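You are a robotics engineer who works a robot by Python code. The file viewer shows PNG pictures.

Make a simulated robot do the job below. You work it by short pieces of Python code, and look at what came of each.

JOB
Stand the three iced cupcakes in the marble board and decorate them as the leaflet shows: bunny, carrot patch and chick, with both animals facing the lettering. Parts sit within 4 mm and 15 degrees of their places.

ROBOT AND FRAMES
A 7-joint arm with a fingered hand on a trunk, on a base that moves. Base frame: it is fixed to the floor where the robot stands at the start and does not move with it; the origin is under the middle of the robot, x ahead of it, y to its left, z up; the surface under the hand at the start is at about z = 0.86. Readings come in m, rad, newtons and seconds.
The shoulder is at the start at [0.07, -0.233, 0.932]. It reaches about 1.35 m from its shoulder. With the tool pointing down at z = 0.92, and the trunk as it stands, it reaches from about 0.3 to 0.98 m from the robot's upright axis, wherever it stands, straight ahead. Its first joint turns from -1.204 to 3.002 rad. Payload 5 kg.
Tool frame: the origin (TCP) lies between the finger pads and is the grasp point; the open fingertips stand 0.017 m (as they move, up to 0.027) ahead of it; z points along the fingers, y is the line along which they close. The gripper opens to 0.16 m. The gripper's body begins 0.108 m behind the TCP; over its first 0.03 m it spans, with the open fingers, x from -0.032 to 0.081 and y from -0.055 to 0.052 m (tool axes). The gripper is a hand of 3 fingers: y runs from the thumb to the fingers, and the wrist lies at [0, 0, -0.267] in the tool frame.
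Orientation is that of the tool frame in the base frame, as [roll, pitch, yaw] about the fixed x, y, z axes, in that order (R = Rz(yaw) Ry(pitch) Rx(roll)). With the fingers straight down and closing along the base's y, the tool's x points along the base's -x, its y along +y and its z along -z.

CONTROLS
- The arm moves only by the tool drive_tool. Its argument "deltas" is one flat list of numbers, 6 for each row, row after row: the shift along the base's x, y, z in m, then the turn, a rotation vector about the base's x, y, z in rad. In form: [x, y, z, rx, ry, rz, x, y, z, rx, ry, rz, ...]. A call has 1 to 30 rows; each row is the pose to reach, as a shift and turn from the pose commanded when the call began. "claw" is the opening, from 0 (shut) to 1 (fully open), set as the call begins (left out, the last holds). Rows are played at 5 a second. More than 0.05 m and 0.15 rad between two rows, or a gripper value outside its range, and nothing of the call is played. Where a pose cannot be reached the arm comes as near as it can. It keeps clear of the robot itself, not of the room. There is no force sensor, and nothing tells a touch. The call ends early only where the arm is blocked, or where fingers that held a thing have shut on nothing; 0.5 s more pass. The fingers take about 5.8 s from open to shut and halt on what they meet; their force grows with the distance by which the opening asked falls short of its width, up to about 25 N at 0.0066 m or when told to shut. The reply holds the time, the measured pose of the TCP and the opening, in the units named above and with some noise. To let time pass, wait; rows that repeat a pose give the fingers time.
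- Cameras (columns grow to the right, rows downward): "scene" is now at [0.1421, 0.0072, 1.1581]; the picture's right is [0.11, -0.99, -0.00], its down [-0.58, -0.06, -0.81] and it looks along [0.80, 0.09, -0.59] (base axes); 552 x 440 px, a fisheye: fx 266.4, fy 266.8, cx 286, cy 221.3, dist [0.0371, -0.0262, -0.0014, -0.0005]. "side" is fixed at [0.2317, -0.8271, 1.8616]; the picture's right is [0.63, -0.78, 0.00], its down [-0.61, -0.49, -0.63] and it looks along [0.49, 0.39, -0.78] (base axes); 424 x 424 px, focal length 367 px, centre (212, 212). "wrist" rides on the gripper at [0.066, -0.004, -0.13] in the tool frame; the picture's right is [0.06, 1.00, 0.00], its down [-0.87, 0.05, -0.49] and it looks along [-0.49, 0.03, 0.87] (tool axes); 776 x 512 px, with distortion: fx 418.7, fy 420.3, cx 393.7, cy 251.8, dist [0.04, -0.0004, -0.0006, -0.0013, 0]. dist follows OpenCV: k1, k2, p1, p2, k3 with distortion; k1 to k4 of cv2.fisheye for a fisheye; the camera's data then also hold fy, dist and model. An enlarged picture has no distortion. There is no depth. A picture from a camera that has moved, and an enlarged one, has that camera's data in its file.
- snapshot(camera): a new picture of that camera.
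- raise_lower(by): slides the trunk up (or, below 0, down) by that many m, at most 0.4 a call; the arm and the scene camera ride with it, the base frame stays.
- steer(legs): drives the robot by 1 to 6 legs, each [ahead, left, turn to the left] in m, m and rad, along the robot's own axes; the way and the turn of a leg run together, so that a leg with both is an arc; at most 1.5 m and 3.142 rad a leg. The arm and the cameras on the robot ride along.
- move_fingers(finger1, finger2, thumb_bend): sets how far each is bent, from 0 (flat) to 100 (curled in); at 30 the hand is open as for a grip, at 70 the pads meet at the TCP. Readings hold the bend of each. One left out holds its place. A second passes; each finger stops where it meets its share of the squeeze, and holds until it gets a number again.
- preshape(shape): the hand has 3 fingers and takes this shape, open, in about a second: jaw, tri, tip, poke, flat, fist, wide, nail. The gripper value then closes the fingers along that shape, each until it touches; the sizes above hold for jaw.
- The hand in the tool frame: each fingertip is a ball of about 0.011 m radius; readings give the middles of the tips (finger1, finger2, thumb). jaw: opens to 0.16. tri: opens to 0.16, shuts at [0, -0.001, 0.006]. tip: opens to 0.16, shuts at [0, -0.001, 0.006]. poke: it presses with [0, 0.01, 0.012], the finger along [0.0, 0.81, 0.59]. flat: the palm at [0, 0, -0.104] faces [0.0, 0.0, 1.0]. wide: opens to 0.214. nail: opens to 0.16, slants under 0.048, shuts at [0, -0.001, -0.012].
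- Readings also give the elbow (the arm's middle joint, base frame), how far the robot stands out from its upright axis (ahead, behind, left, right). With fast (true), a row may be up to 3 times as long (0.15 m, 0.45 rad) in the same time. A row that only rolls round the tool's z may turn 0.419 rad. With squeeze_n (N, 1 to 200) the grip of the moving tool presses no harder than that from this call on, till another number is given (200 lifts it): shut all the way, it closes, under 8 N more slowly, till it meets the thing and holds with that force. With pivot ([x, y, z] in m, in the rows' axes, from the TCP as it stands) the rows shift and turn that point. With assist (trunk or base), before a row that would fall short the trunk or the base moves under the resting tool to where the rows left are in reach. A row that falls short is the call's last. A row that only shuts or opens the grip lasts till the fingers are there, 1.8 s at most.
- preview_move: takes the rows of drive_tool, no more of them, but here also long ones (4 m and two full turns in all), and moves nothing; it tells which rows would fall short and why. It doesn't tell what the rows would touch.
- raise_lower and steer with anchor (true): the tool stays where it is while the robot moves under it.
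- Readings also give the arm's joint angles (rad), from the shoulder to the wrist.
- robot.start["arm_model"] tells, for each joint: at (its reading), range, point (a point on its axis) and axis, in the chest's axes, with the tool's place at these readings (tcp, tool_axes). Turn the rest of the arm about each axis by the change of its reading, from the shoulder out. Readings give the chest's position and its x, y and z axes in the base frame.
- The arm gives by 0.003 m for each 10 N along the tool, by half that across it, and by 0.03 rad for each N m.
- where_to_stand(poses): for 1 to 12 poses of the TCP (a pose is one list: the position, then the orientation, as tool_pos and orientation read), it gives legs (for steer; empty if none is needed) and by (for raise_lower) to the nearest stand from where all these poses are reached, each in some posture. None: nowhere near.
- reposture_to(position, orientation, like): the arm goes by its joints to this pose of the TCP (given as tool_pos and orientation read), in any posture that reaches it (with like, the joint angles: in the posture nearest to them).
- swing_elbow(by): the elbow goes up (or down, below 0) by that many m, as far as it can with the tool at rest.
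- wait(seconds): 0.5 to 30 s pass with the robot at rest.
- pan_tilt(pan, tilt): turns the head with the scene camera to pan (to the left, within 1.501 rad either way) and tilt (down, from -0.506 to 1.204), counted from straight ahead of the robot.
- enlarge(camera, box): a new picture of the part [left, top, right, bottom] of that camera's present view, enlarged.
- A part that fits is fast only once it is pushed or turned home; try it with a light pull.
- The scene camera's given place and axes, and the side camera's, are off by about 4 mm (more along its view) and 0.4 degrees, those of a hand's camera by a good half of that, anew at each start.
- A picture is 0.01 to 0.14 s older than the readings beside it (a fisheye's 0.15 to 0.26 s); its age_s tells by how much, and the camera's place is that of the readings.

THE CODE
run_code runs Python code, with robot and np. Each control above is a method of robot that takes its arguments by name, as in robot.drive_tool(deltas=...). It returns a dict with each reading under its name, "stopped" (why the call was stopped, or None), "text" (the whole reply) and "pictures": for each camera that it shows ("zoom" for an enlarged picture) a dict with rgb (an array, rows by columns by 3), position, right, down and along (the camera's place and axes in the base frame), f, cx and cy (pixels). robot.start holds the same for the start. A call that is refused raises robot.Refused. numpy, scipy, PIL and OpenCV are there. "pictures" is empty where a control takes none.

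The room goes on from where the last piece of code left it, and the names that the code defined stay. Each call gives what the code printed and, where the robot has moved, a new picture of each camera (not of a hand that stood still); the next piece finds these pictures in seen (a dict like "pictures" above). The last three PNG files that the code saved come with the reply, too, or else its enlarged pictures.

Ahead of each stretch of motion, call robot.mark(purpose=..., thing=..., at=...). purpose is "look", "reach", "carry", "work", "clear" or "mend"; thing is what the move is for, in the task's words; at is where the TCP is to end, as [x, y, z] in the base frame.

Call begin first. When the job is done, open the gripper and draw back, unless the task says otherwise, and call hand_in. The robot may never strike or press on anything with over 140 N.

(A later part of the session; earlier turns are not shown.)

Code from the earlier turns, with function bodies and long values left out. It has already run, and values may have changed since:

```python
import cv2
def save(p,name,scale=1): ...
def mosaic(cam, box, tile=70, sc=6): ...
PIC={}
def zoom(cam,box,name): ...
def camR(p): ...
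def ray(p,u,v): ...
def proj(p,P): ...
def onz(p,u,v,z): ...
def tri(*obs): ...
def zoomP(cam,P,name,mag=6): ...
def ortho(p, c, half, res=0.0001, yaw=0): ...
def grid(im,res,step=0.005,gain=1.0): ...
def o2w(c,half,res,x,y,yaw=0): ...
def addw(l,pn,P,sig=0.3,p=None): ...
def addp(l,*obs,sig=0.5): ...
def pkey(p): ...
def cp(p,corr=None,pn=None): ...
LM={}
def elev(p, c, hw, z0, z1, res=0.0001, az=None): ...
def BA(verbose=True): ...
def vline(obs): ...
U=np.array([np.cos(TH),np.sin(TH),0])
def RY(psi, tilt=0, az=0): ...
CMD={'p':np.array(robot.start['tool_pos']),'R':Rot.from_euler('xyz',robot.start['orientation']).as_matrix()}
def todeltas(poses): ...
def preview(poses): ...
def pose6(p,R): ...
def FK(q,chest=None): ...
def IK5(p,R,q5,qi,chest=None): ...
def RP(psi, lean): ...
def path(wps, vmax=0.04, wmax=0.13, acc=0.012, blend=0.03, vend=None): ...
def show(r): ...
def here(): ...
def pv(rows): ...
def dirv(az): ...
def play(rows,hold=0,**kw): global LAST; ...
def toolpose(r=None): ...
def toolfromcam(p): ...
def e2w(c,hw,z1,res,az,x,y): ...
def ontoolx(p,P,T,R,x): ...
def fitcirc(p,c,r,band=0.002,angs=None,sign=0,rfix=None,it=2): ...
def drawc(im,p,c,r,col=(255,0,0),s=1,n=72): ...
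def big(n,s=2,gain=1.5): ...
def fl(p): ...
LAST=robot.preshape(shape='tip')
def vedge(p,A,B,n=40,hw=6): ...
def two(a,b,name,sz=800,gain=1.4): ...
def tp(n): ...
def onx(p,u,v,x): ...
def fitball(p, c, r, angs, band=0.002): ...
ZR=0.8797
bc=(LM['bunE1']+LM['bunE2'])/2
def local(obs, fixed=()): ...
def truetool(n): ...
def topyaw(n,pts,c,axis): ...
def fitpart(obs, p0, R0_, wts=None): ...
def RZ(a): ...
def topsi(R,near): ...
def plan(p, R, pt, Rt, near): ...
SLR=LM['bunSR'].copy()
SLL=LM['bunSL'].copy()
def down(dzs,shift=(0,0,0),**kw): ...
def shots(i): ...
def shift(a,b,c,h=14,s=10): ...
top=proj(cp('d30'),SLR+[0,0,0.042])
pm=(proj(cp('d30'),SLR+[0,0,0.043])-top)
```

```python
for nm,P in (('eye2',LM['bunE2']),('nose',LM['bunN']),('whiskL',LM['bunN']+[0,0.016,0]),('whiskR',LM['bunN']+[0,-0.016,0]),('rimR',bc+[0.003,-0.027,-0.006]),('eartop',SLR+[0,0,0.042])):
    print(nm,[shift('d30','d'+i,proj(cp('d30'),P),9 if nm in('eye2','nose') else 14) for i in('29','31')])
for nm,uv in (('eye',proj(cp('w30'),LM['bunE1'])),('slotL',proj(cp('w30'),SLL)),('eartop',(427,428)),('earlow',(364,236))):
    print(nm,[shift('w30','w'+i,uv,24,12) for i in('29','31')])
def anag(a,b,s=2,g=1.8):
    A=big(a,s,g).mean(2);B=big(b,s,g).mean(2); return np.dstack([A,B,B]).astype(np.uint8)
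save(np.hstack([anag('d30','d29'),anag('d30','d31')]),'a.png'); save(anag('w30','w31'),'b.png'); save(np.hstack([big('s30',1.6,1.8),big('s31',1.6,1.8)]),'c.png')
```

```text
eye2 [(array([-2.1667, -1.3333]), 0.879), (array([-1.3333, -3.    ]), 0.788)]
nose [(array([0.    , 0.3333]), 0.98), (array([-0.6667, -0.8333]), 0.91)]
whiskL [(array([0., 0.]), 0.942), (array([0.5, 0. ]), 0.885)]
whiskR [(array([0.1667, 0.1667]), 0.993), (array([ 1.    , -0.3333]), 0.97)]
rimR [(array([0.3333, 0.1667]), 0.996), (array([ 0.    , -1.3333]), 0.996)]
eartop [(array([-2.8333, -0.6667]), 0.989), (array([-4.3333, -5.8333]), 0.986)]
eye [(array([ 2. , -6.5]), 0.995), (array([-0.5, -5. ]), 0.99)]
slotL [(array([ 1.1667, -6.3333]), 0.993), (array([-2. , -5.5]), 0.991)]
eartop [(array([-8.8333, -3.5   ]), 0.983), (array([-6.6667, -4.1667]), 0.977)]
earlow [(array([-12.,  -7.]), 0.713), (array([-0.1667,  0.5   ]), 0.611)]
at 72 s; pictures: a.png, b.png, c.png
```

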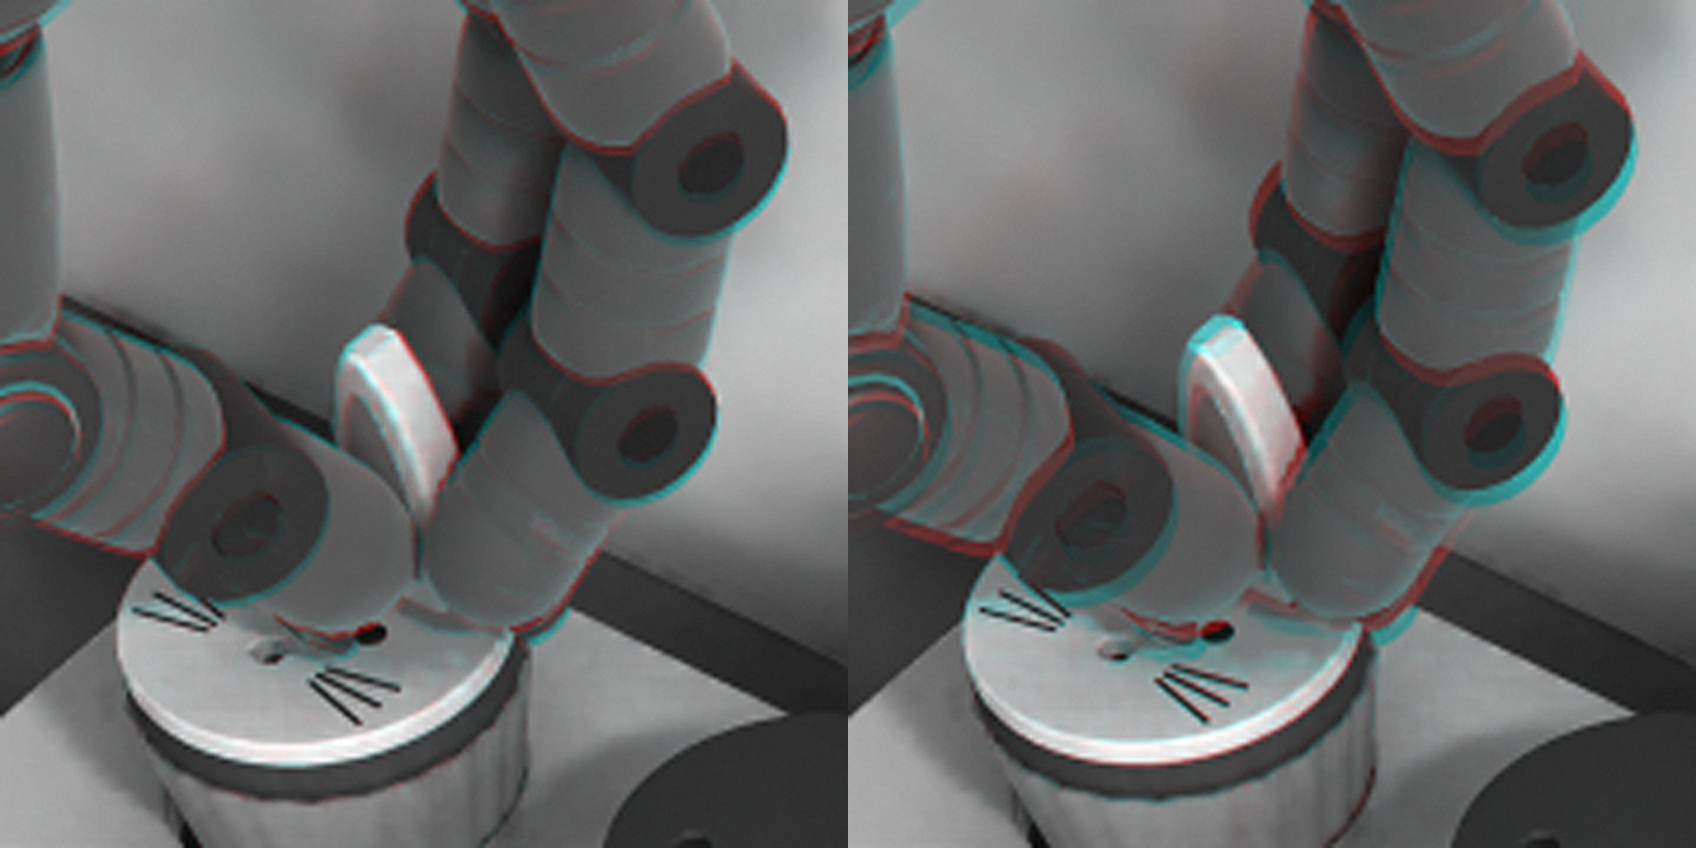

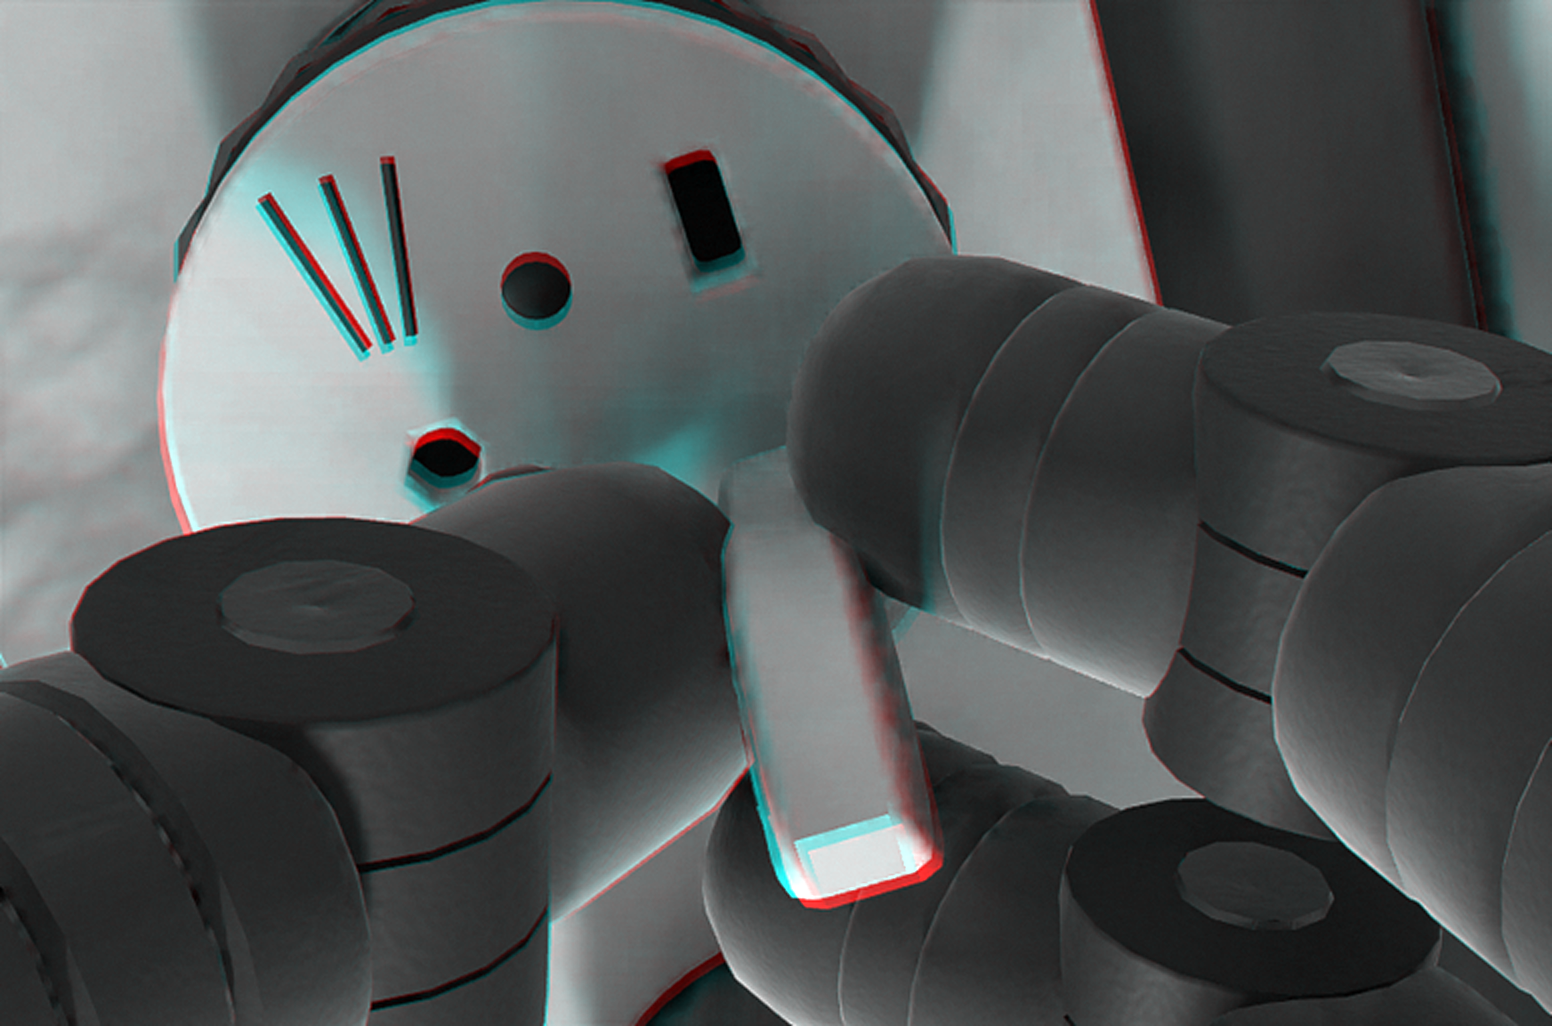

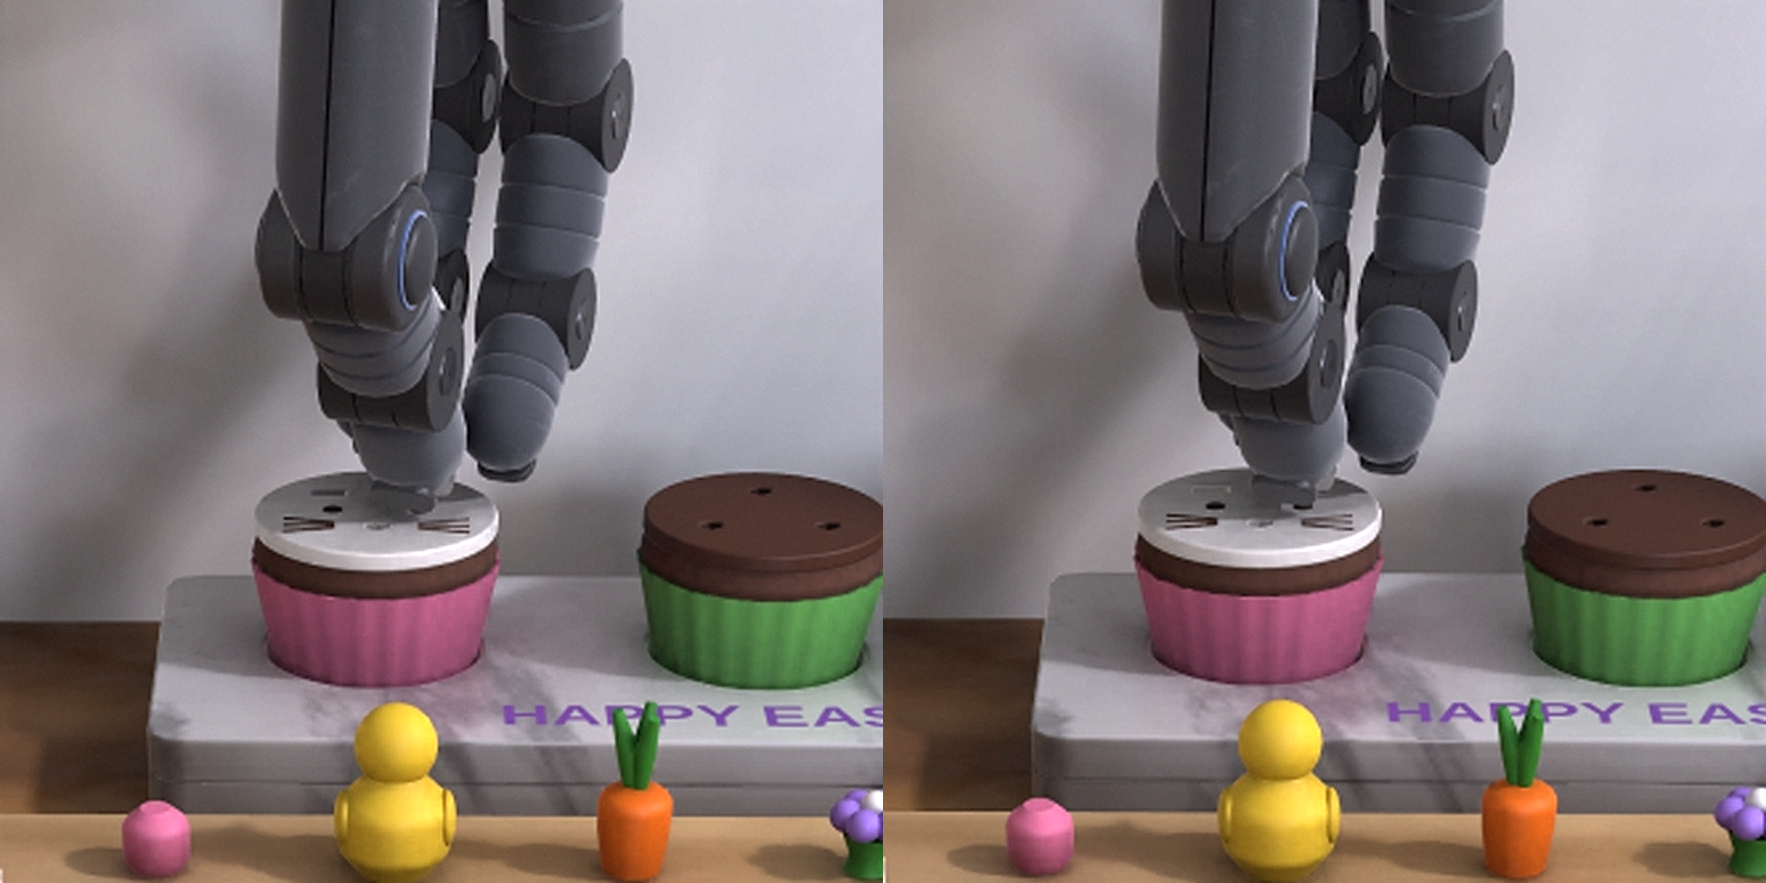

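```python
down((1.5,3,3.6))
robot.mark(purpose='clear',thing='bunny ear',at=fl(CMD['p']+[0,0,0.055]))
play([here()],claw=0.015/0.16)
shots('32')
play(path([(CMD['p']+[0,0,0.045],),(CMD['p']+[-0.015,0.003,0.065],)],vmax=0.02,acc=0.007,blend=0.01))
EL=LM['earLtip'].copy(); EL[0]-=0.0007
leanE=3*U[:2]; psiE=130.5
OFF=np.array([0.0002,0.0013,0.0008])
PE=np.array([-0.0078,0.0003,0.0055])
tgt=np.r_[EL[:2],ZR+0.022]-RP(psiE,leanE)@PE-OFF; print(tgt)
rows=path([(tgt+[0,0,0.043],psiE,leanE)],wmax=0.149,acc=0.03); print(len(rows))
if pv(np.vstack([rows[2::3],rows[-1],np.r_[tgt,psiE,leanE]])):
    robot.mark(purpose='reach',thing='second bunny ear',at=fl(tgt))
    play(rows)
    def fingers(**kw):
        global LAST
        LAST=robot.move_fingers(**kw); show(LAST)
    fingers(finger1=48,finger2=64,thumb_bend=64)
    zoom('wrist',[230,40,560,300],'w33'); save(big('w33',2,1.4),'a.png')
    zoomP('scene',SLR+[0,0,0.012],'s33',20); zoomP('side',SLR+[0,0,0.025],'d33',14); two('s33','d33','c.png',900,1.6)
```

```text
t 73.3 stopped None pos [0.8505, 0.0561, 0.9342] err mm [-1.2  1.2  3.6] rot deg [ 0.08 -0.01 -0.08] w 0.0
  tips [[0.0155, 0.012, 0.006], [-0.0154, 0.0095, 0.0061], [0.0004, -0.0087, 0.0054]] bend [69.0, 71.0, 70.0] q [2.316, 0.072, -2.108, 1.3, -1.328, 0.761, 2.96] elbow [0.4973, -0.2397, 1.3018] chest [0.004, -0.0014, 0.9324]
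  !! joints allow a turn about the tool's z of [0.0, -6.283]
t 74.6 stopped None pos [0.8515, 0.0565, 0.9325] err mm [-0.2  1.6  1.9] rot deg [ 0.11  0.1  -0.08] w 0.0174
  tips [[0.0155, 0.0186, 0.0064], [-0.0156, 0.0171, 0.0058], [-0.0004, -0.0215, 0.0044]] bend [66.0, 67.0, 65.0] q [2.314, 0.072, -2.108, 1.299, -1.328, 0.761, 2.958] elbow [0.4943, -0.2405, 1.2968] chest [0.0043, -0.0014, 0.9323]
  !! joints allow a turn about the tool's z of [0.0, -6.283]
t 76.2 stopped None pos [0.8342, 0.0594, 0.9973] err mm [-2.5  1.5  1.7] rot deg [ 0.08 -0.01 -0.08] w 0.0147
  tips [[0.0146, 0.0178, 0.0066], [-0.0154, 0.0179, 0.006], [-0.0002, -0.0194, 0.0049]] bend [66.0, 66.0, 66.0] q [2.419, 0.028, -2.183, 1.264, -1.319, 0.897, 2.923] elbow [0.4603, -0.2184, 1.3381] chest [0.0041, -0.0013, 0.9321]
  !! joints allow a turn about the tool's z of [0.0, -6.283]
[0.7212 0.1828 0.9061]
29
11 rows: every row is in reach
t 82.5 stopped None pos [0.7211, 0.1841, 0.9507] err mm [-0.1  1.3  1.6] rot deg [ 0.08  0.03 -0.08] w 0.0147
  tips [[0.0146, 0.0178, 0.0066], [-0.0154, 0.0179, 0.006], [-0.0002, -0.0194, 0.0049]] bend [66.0, 66.0, 66.0] q [2.583, -0.124, -2.327, 1.484, -0.707, 1.119, -0.579] elbow [0.3855, -0.1368, 1.3892] chest [0.0031, -0.0016, 0.9314]
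  !! joints allow a turn about the tool's z of [3.84, -2.793]
t 83.8 stopped None pos [0.721, 0.1842, 0.9508] err mm [-0.2  1.4  1.7] rot deg [ 0.08  0.03 -0.14] w 0.0432
  tips [[0.0151, 0.0321, 0.0081], [-0.0144, 0.0231, 0.0057], [-0.001, -0.024, 0.0051]] bend [59.0, 64.0, 64.0] q [2.583, -0.124, -2.327, 1.484, -0.707, 1.119, -0.578] elbow [0.3849, -0.1368, 1.3894] chest [0.003, -0.0015, 0.9314]
at 84 s; pictures: scene, wrist, side, a.png, c.png
```

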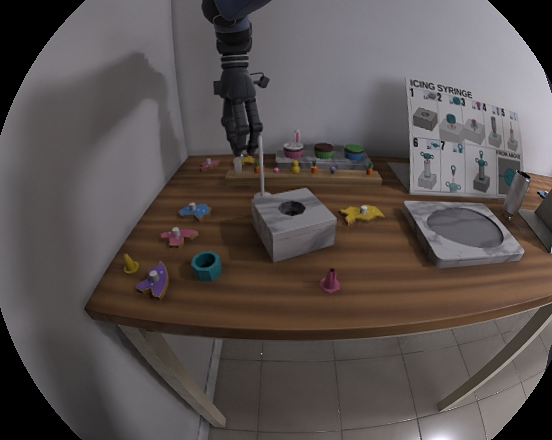

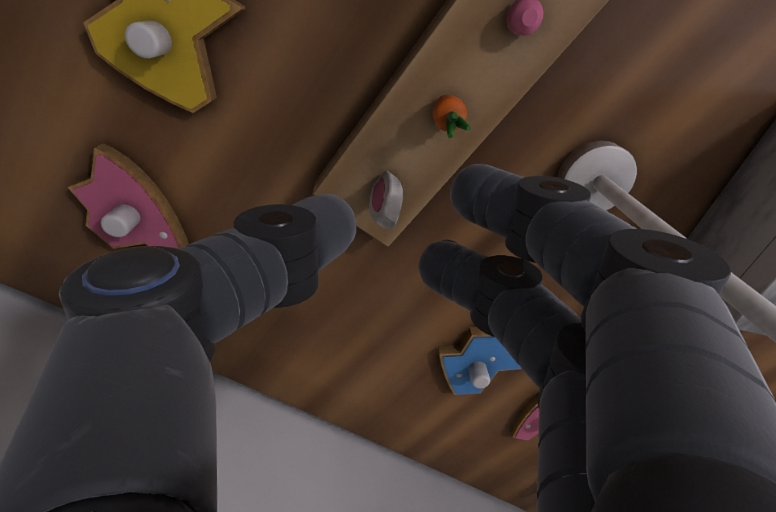

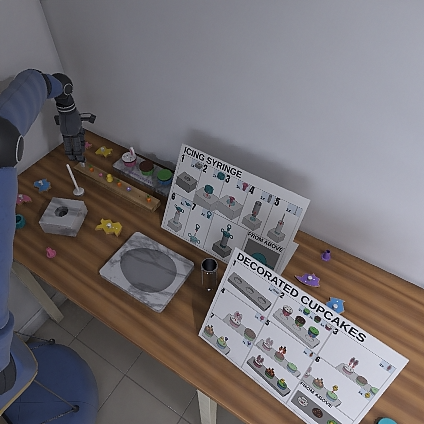

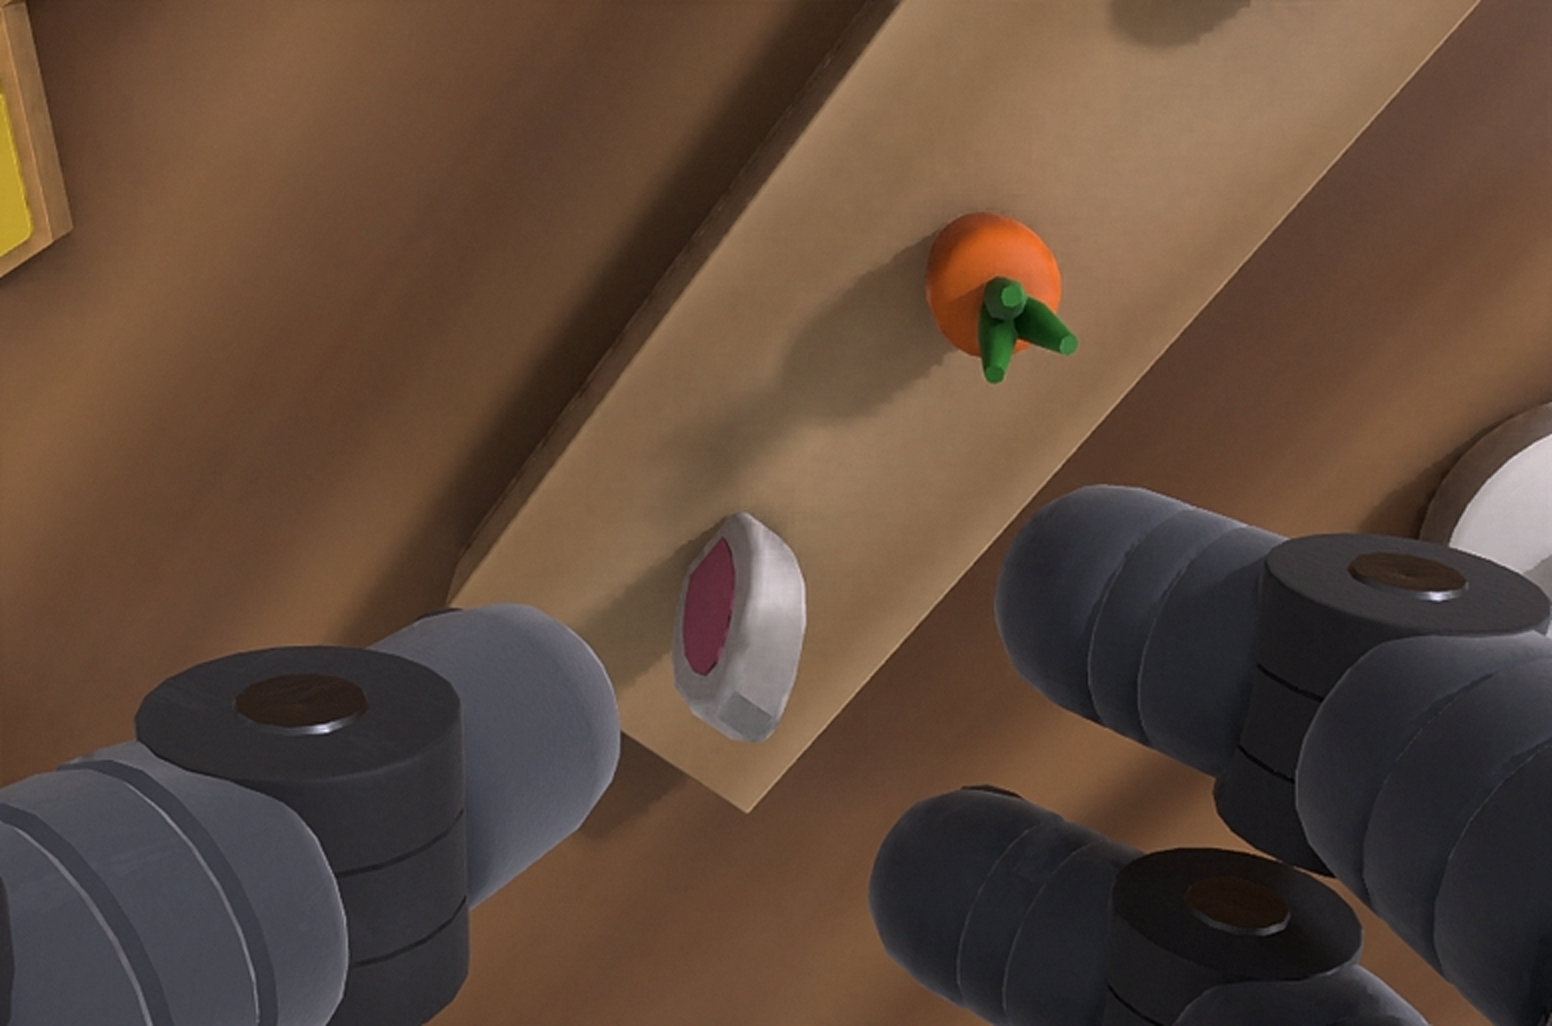

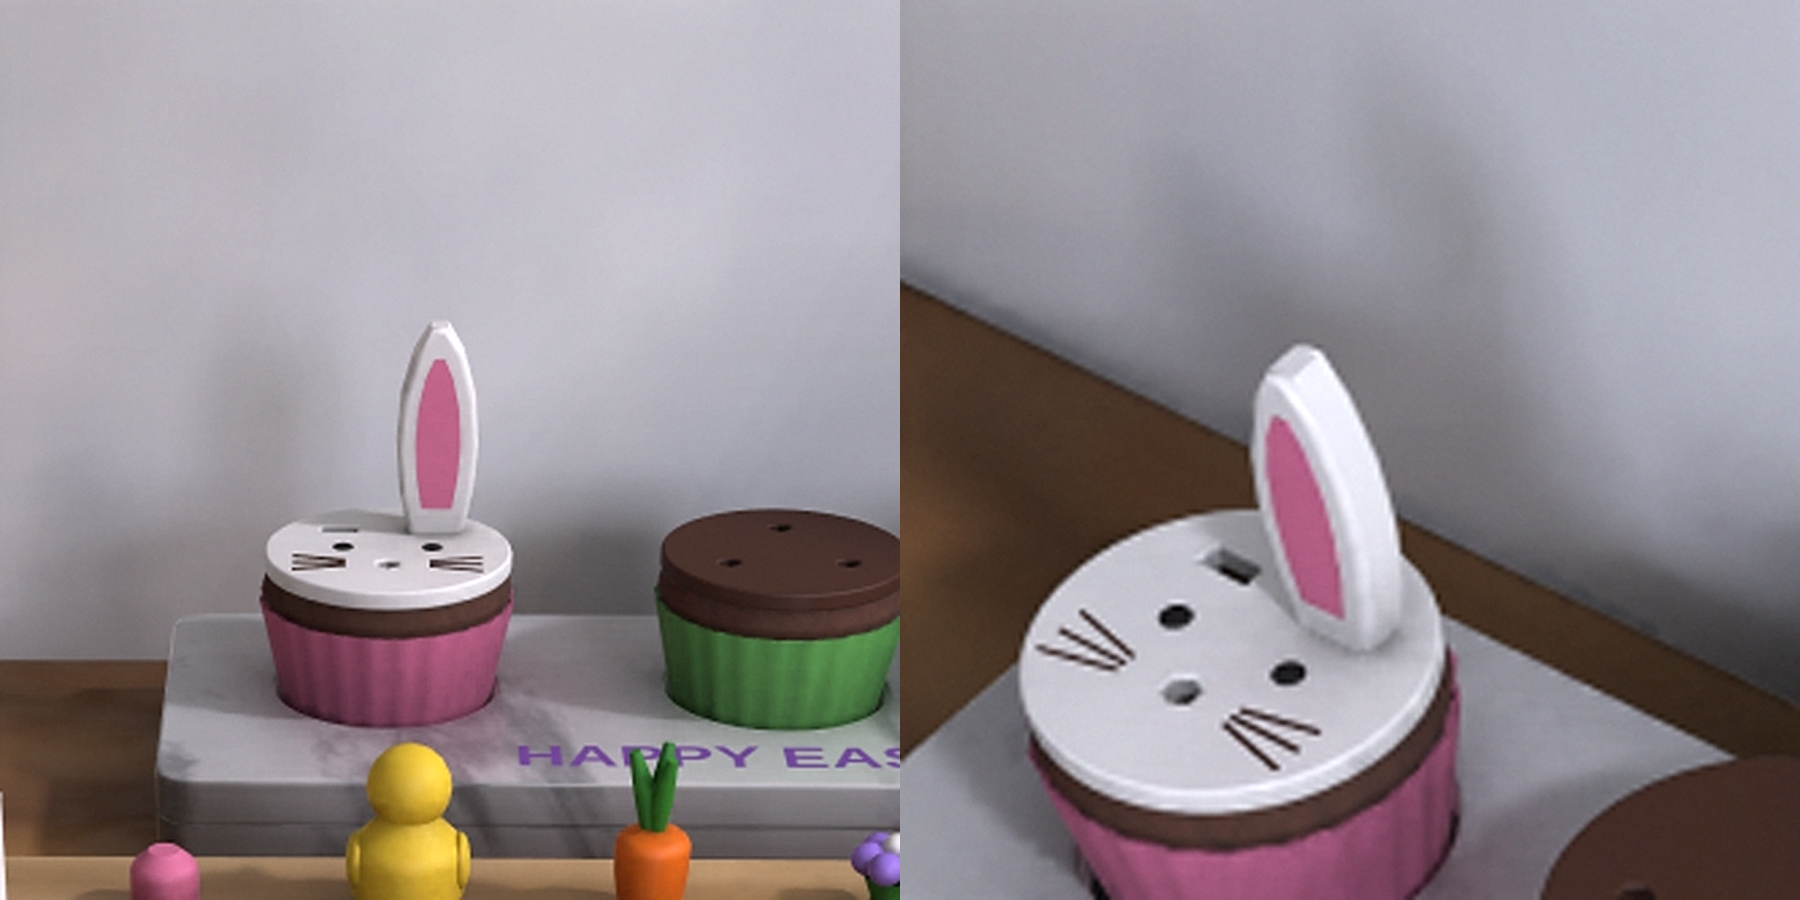

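```python
zoom('wrist',[230,40,560,300],'w34'); zoom('wrist',[340,160,440,240],'w34b'); save(big('w34b',2,1.6),'a.png')
zoomP('scene',EL,'s34',12); zoomP('side',EL,'d34',12); two('s34','d34','c.png',900,1.6)
save(big('w34',1.5,1.4),'b.png')
for n in('w33','w34'): print(toolfromcam(n)[0]-CMD['p'], onz(cp(n),749/2,717/2,EL[2])-EL)
```

```text
[-0.0003  0.0014  0.0003] [-0.0004 -0.0008  0.    ]
[-0.0003  0.0014  0.0003] [-0.0004 -0.0008  0.    ]
at 84 s; pictures: a.png, c.png, b.png
```

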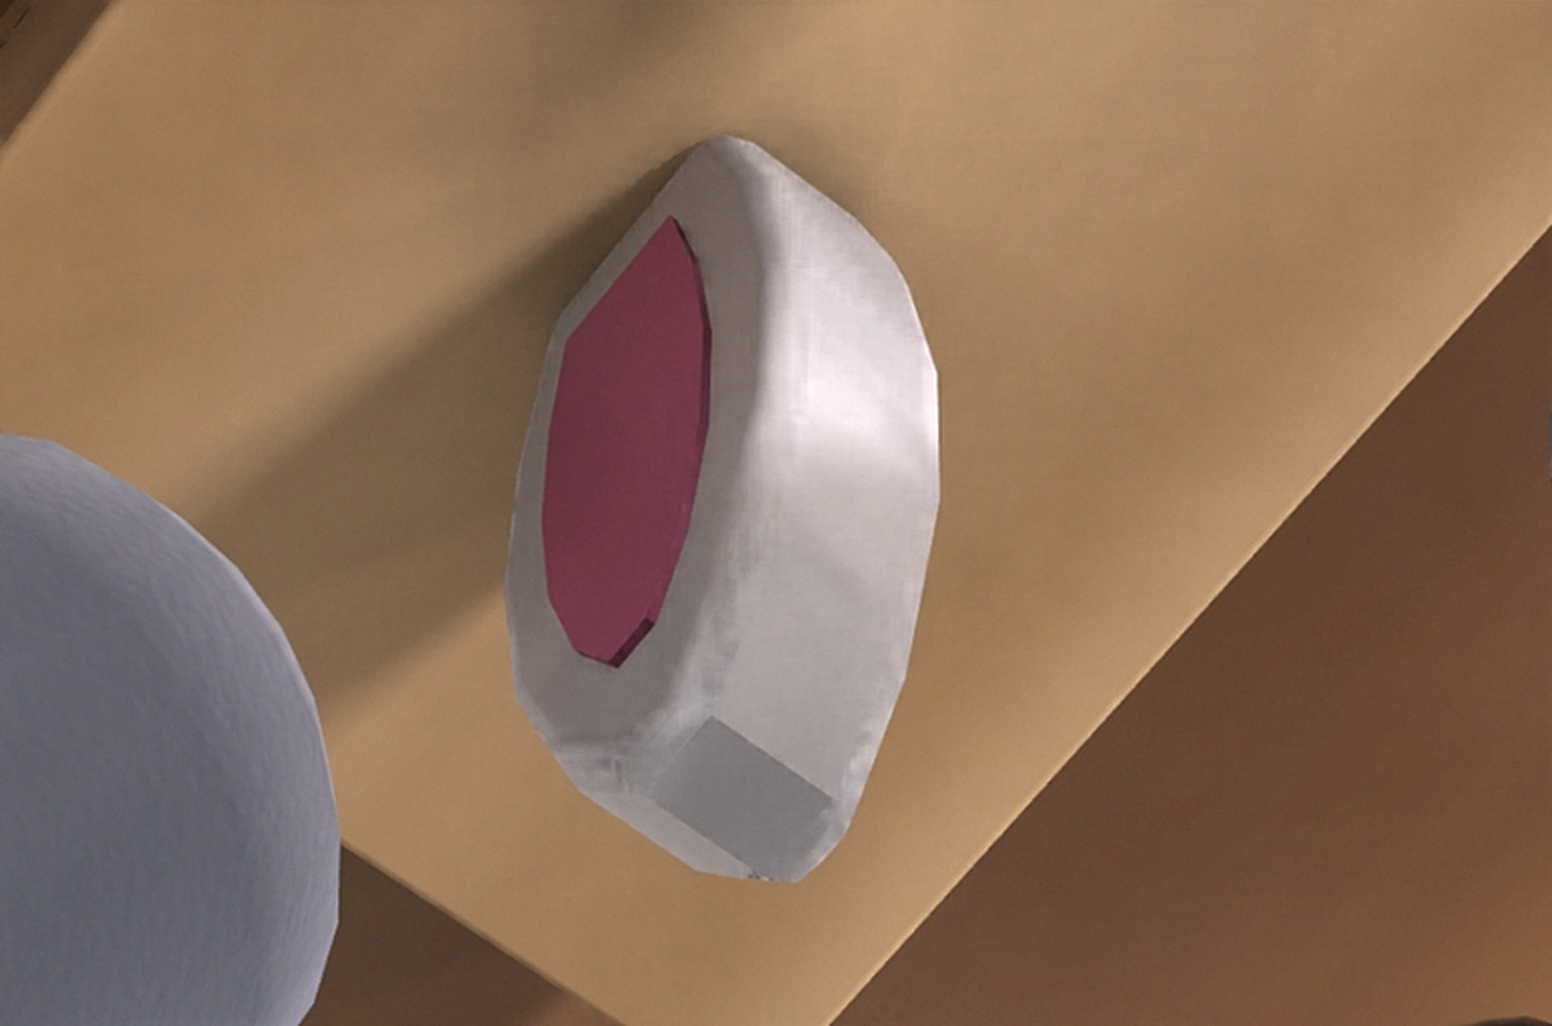

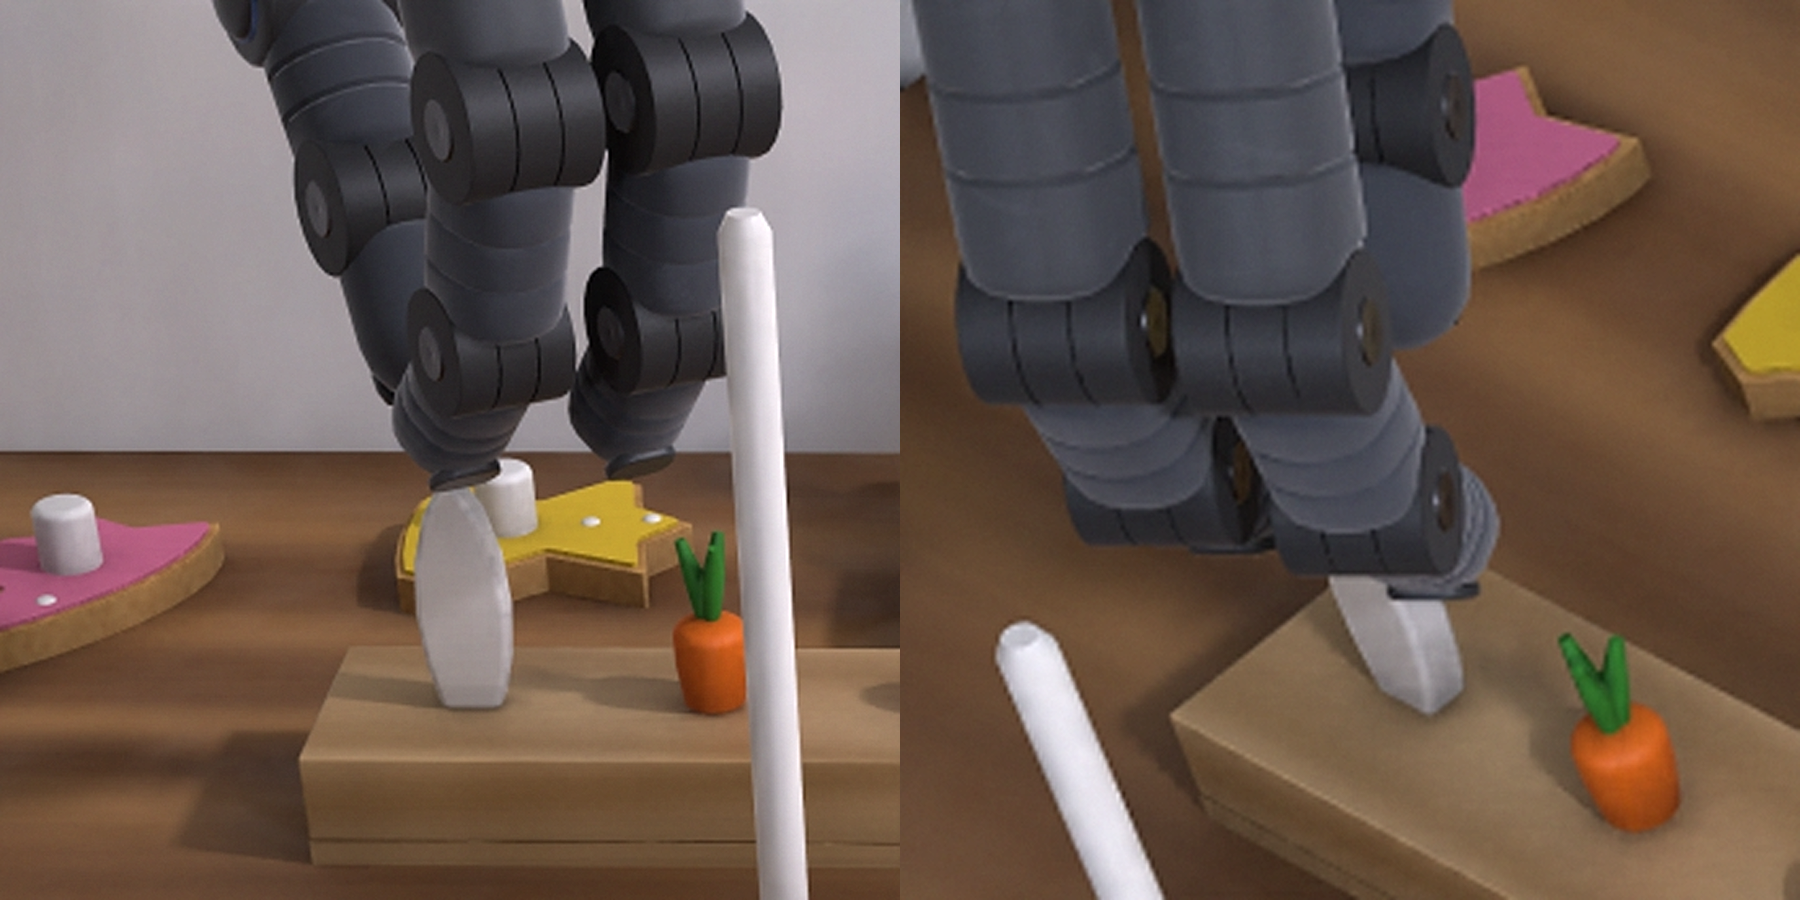

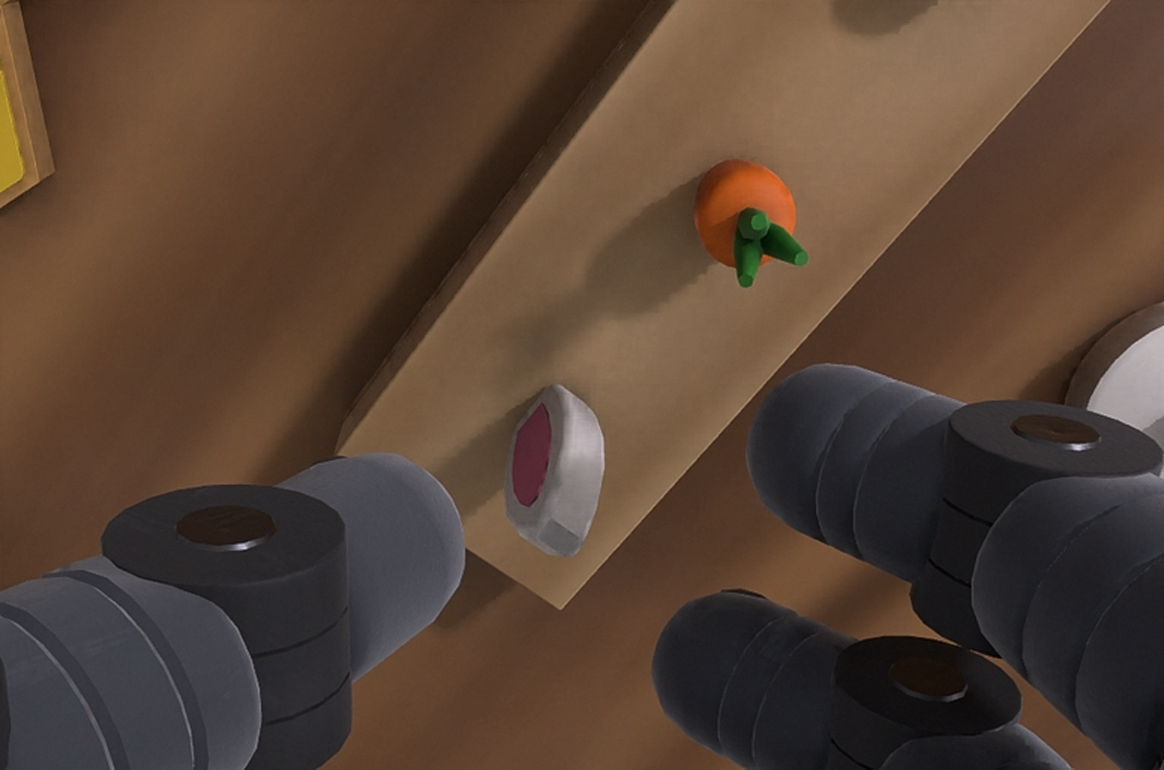

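```python
tgt=tgt+[-0.0001,-0.0007,0]
r=play(path([(tgt+[0,0,0.022],)],vmax=0.006,acc=0.004))
if r['bend'][0]>55: fingers(finger1=50)
if LAST['bend'][0]<=55:
    play(path([(tgt,)],vmax=0.008,acc=0.004))
    zoom('wrist',[300,170,490,310],'w35'); print(toolfromcam('w35')[0]-CMD['p']); save(big('w35',2,1.6),'a.png')
    zoomP('scene',EL-[0,0,0.02],'s35',12); zoomP('side',EL-[0,0,0.02],'d35',12); two('s35','d35','c.png',700,1.6)
```

```text
t 85.3 stopped None pos [0.72, 0.1821, 0.9298] err mm [-1.1 -0.   1.7] rot deg [ 0.08  0.03 -0.14] w 0.0638
  tips [[0.0153, 0.053, 0.0064], [-0.0144, 0.0231, 0.0057], [-0.001, -0.024, 0.0051]] bend [49.0, 64.0, 64.0] q [2.562, -0.115, -2.318, 1.511, -0.705, 1.077, -0.564] elbow [0.3955, -0.1363, 1.3826] chest [0.003, -0.0016, 0.9314]
  !! joints allow a turn about the tool's z of [3.84, -2.793]
t 86.6 stopped None pos [0.7192, 0.1826, 0.908] err mm [-1.9  0.5  1.9] rot deg [ 0.08  0.03 -0.14] w 0.0648
  tips [[0.0151, 0.0545, 0.0056], [-0.0144, 0.0231, 0.0057], [-0.001, -0.024, 0.0051]] bend [48.0, 64.0, 64.0] q [2.538, -0.112, -2.313, 1.531, -0.702, 1.04, -0.552] elbow [0.4045, -0.1436, 1.372] chest [0.0031, -0.0016, 0.9314]
  !! joints allow a turn about the tool's z of [3.84, -2.793]
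[ 0.0001  0.0018 -0.0003]
at 87 s; pictures: scene, wrist, side, a.png, c.png
```

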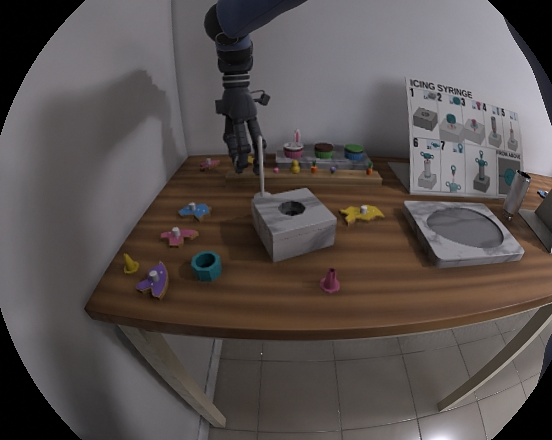

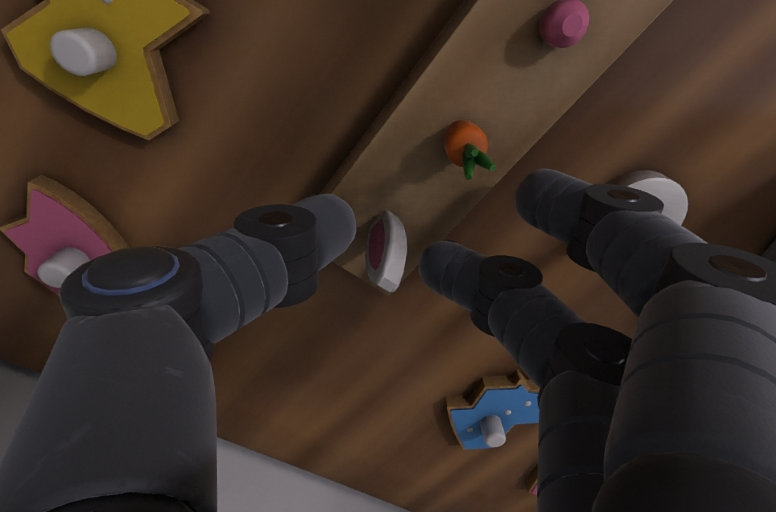

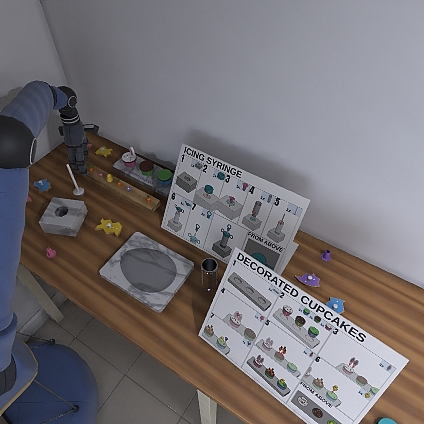

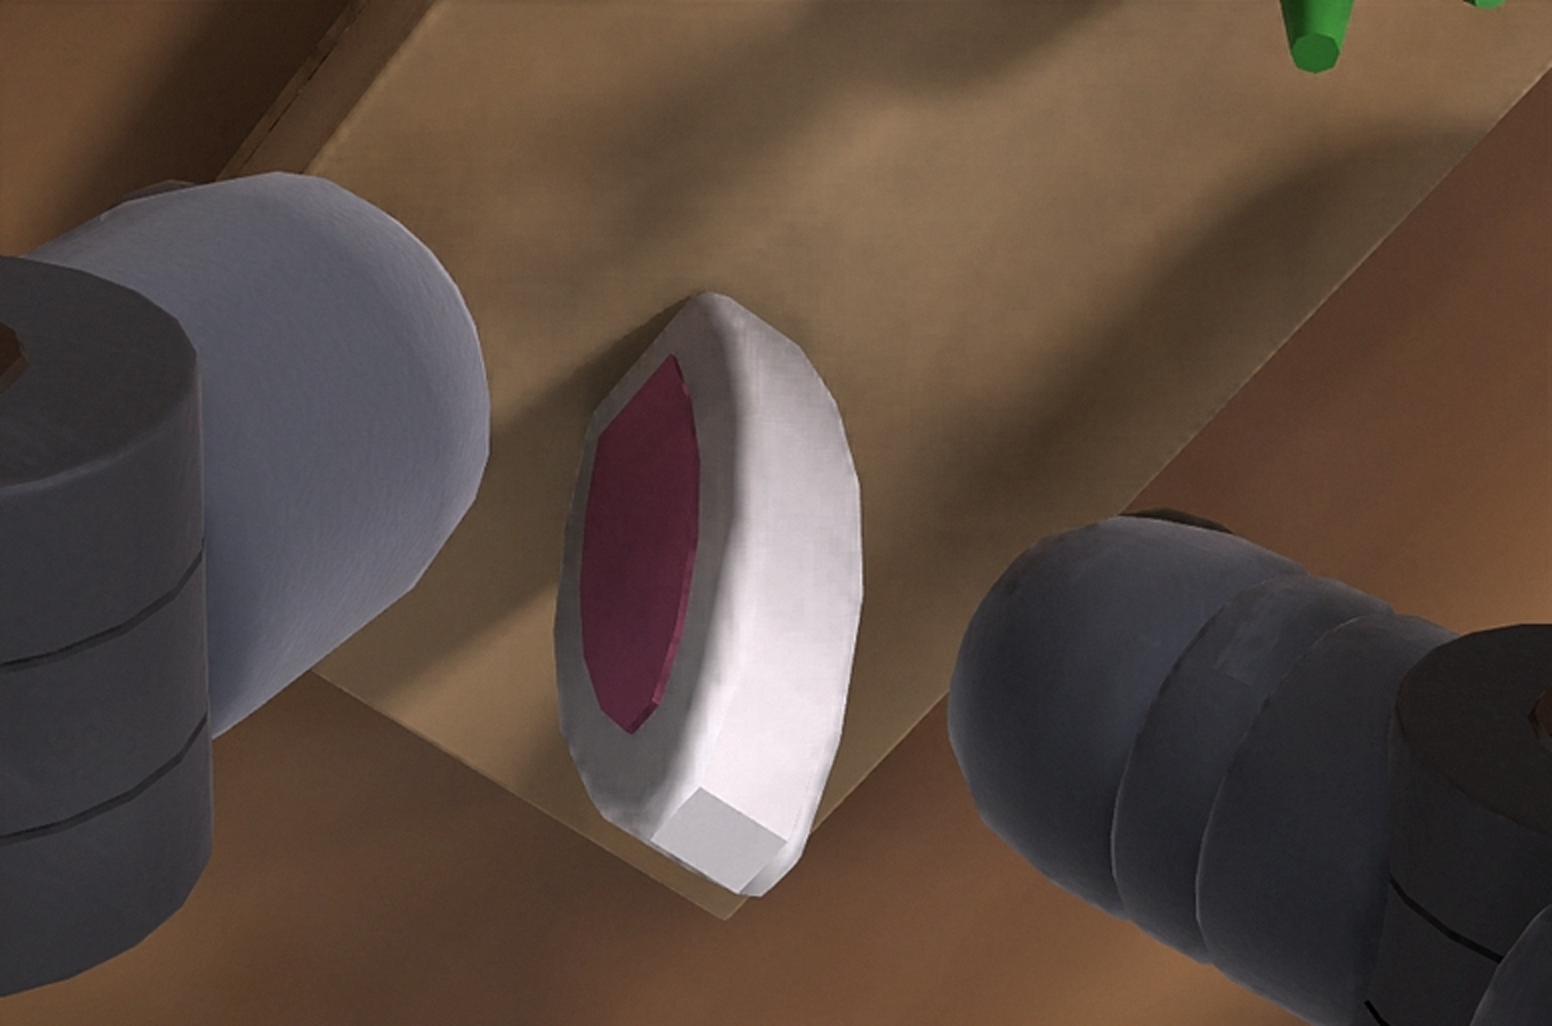

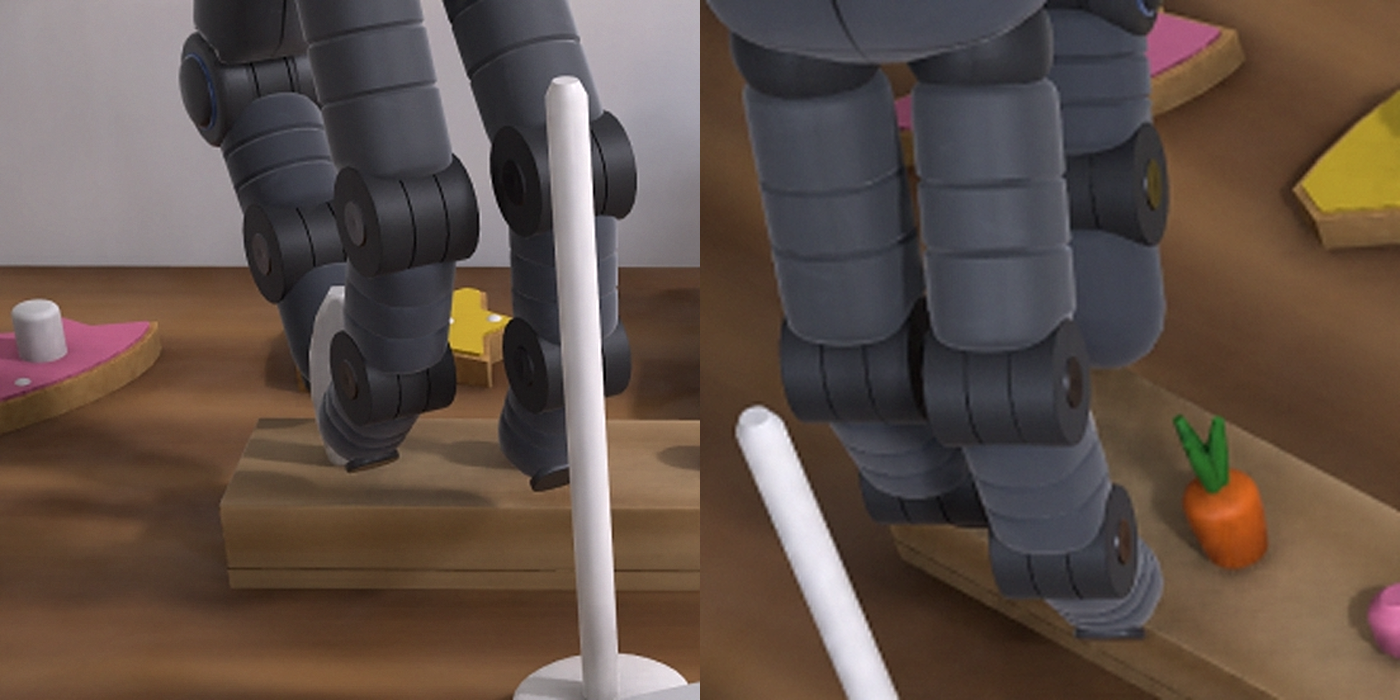

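```python
def intool(n,u,v,zw,zoff=0.0008):
    # the point seen at (u,v) that has world height zw, in the tool frame
    o,d=ray(tp(n),u,v); Rz=CMD['R'][2]; h=zw-(CMD['p'][2]+zoff); return o+d*(h-Rz@o)/(Rz@d)
t=intool('w35',718/2,839/2,ZR+0.044); g=t-0.022*CMD['R'][2]; print(t,g,PE)
topyaw('w35',np.array([(700,786),(787,840),(737,892),(650,839)])/2,EL,np.array([0,0,1]))
if np.linalg.norm((g-PE)[:2])<0.0012:
    fingers(finger2=73,thumb_bend=73)
    zoom('wrist',[300,170,490,310],'w36'); save(big('w36',2,1.6),'a.png')
```

```text
[-0.0087 -0.0001 -0.0165] [-0.008  -0.0011  0.0054] [-0.0078  0.0003  0.0055]
sides 0.004882745078043833 0.0035753834534310506 az -174.27363917867882 95.37279329011834
at 87 s; pictures: none, as the robot has not moved
```

```python
fingers(finger2=73,thumb_bend=72)
zoom('wrist',[300,170,490,310],'w36'); save(big('w36',2,1.6),'a.png')
```

```text
t 87.9 stopped None pos [0.7204, 0.1826, 0.9078] err mm [-0.7  0.5  1.7] rot deg [ 0.08  0.03 -0.14] w 0.0509
  tips [[0.0151, 0.0545, 0.0056], [-0.0144, 0.0112, 0.0047], [0.0005, -0.0102, 0.0048]] bend [48.0, 70.0, 70.0] q [2.538, -0.112, -2.313, 1.531, -0.702, 1.04, -0.552] elbow [0.4045, -0.1436, 1.372] chest [0.0031, -0.0015, 0.9314]
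at 88 s; pictures: scene, wrist, side, a.png
```

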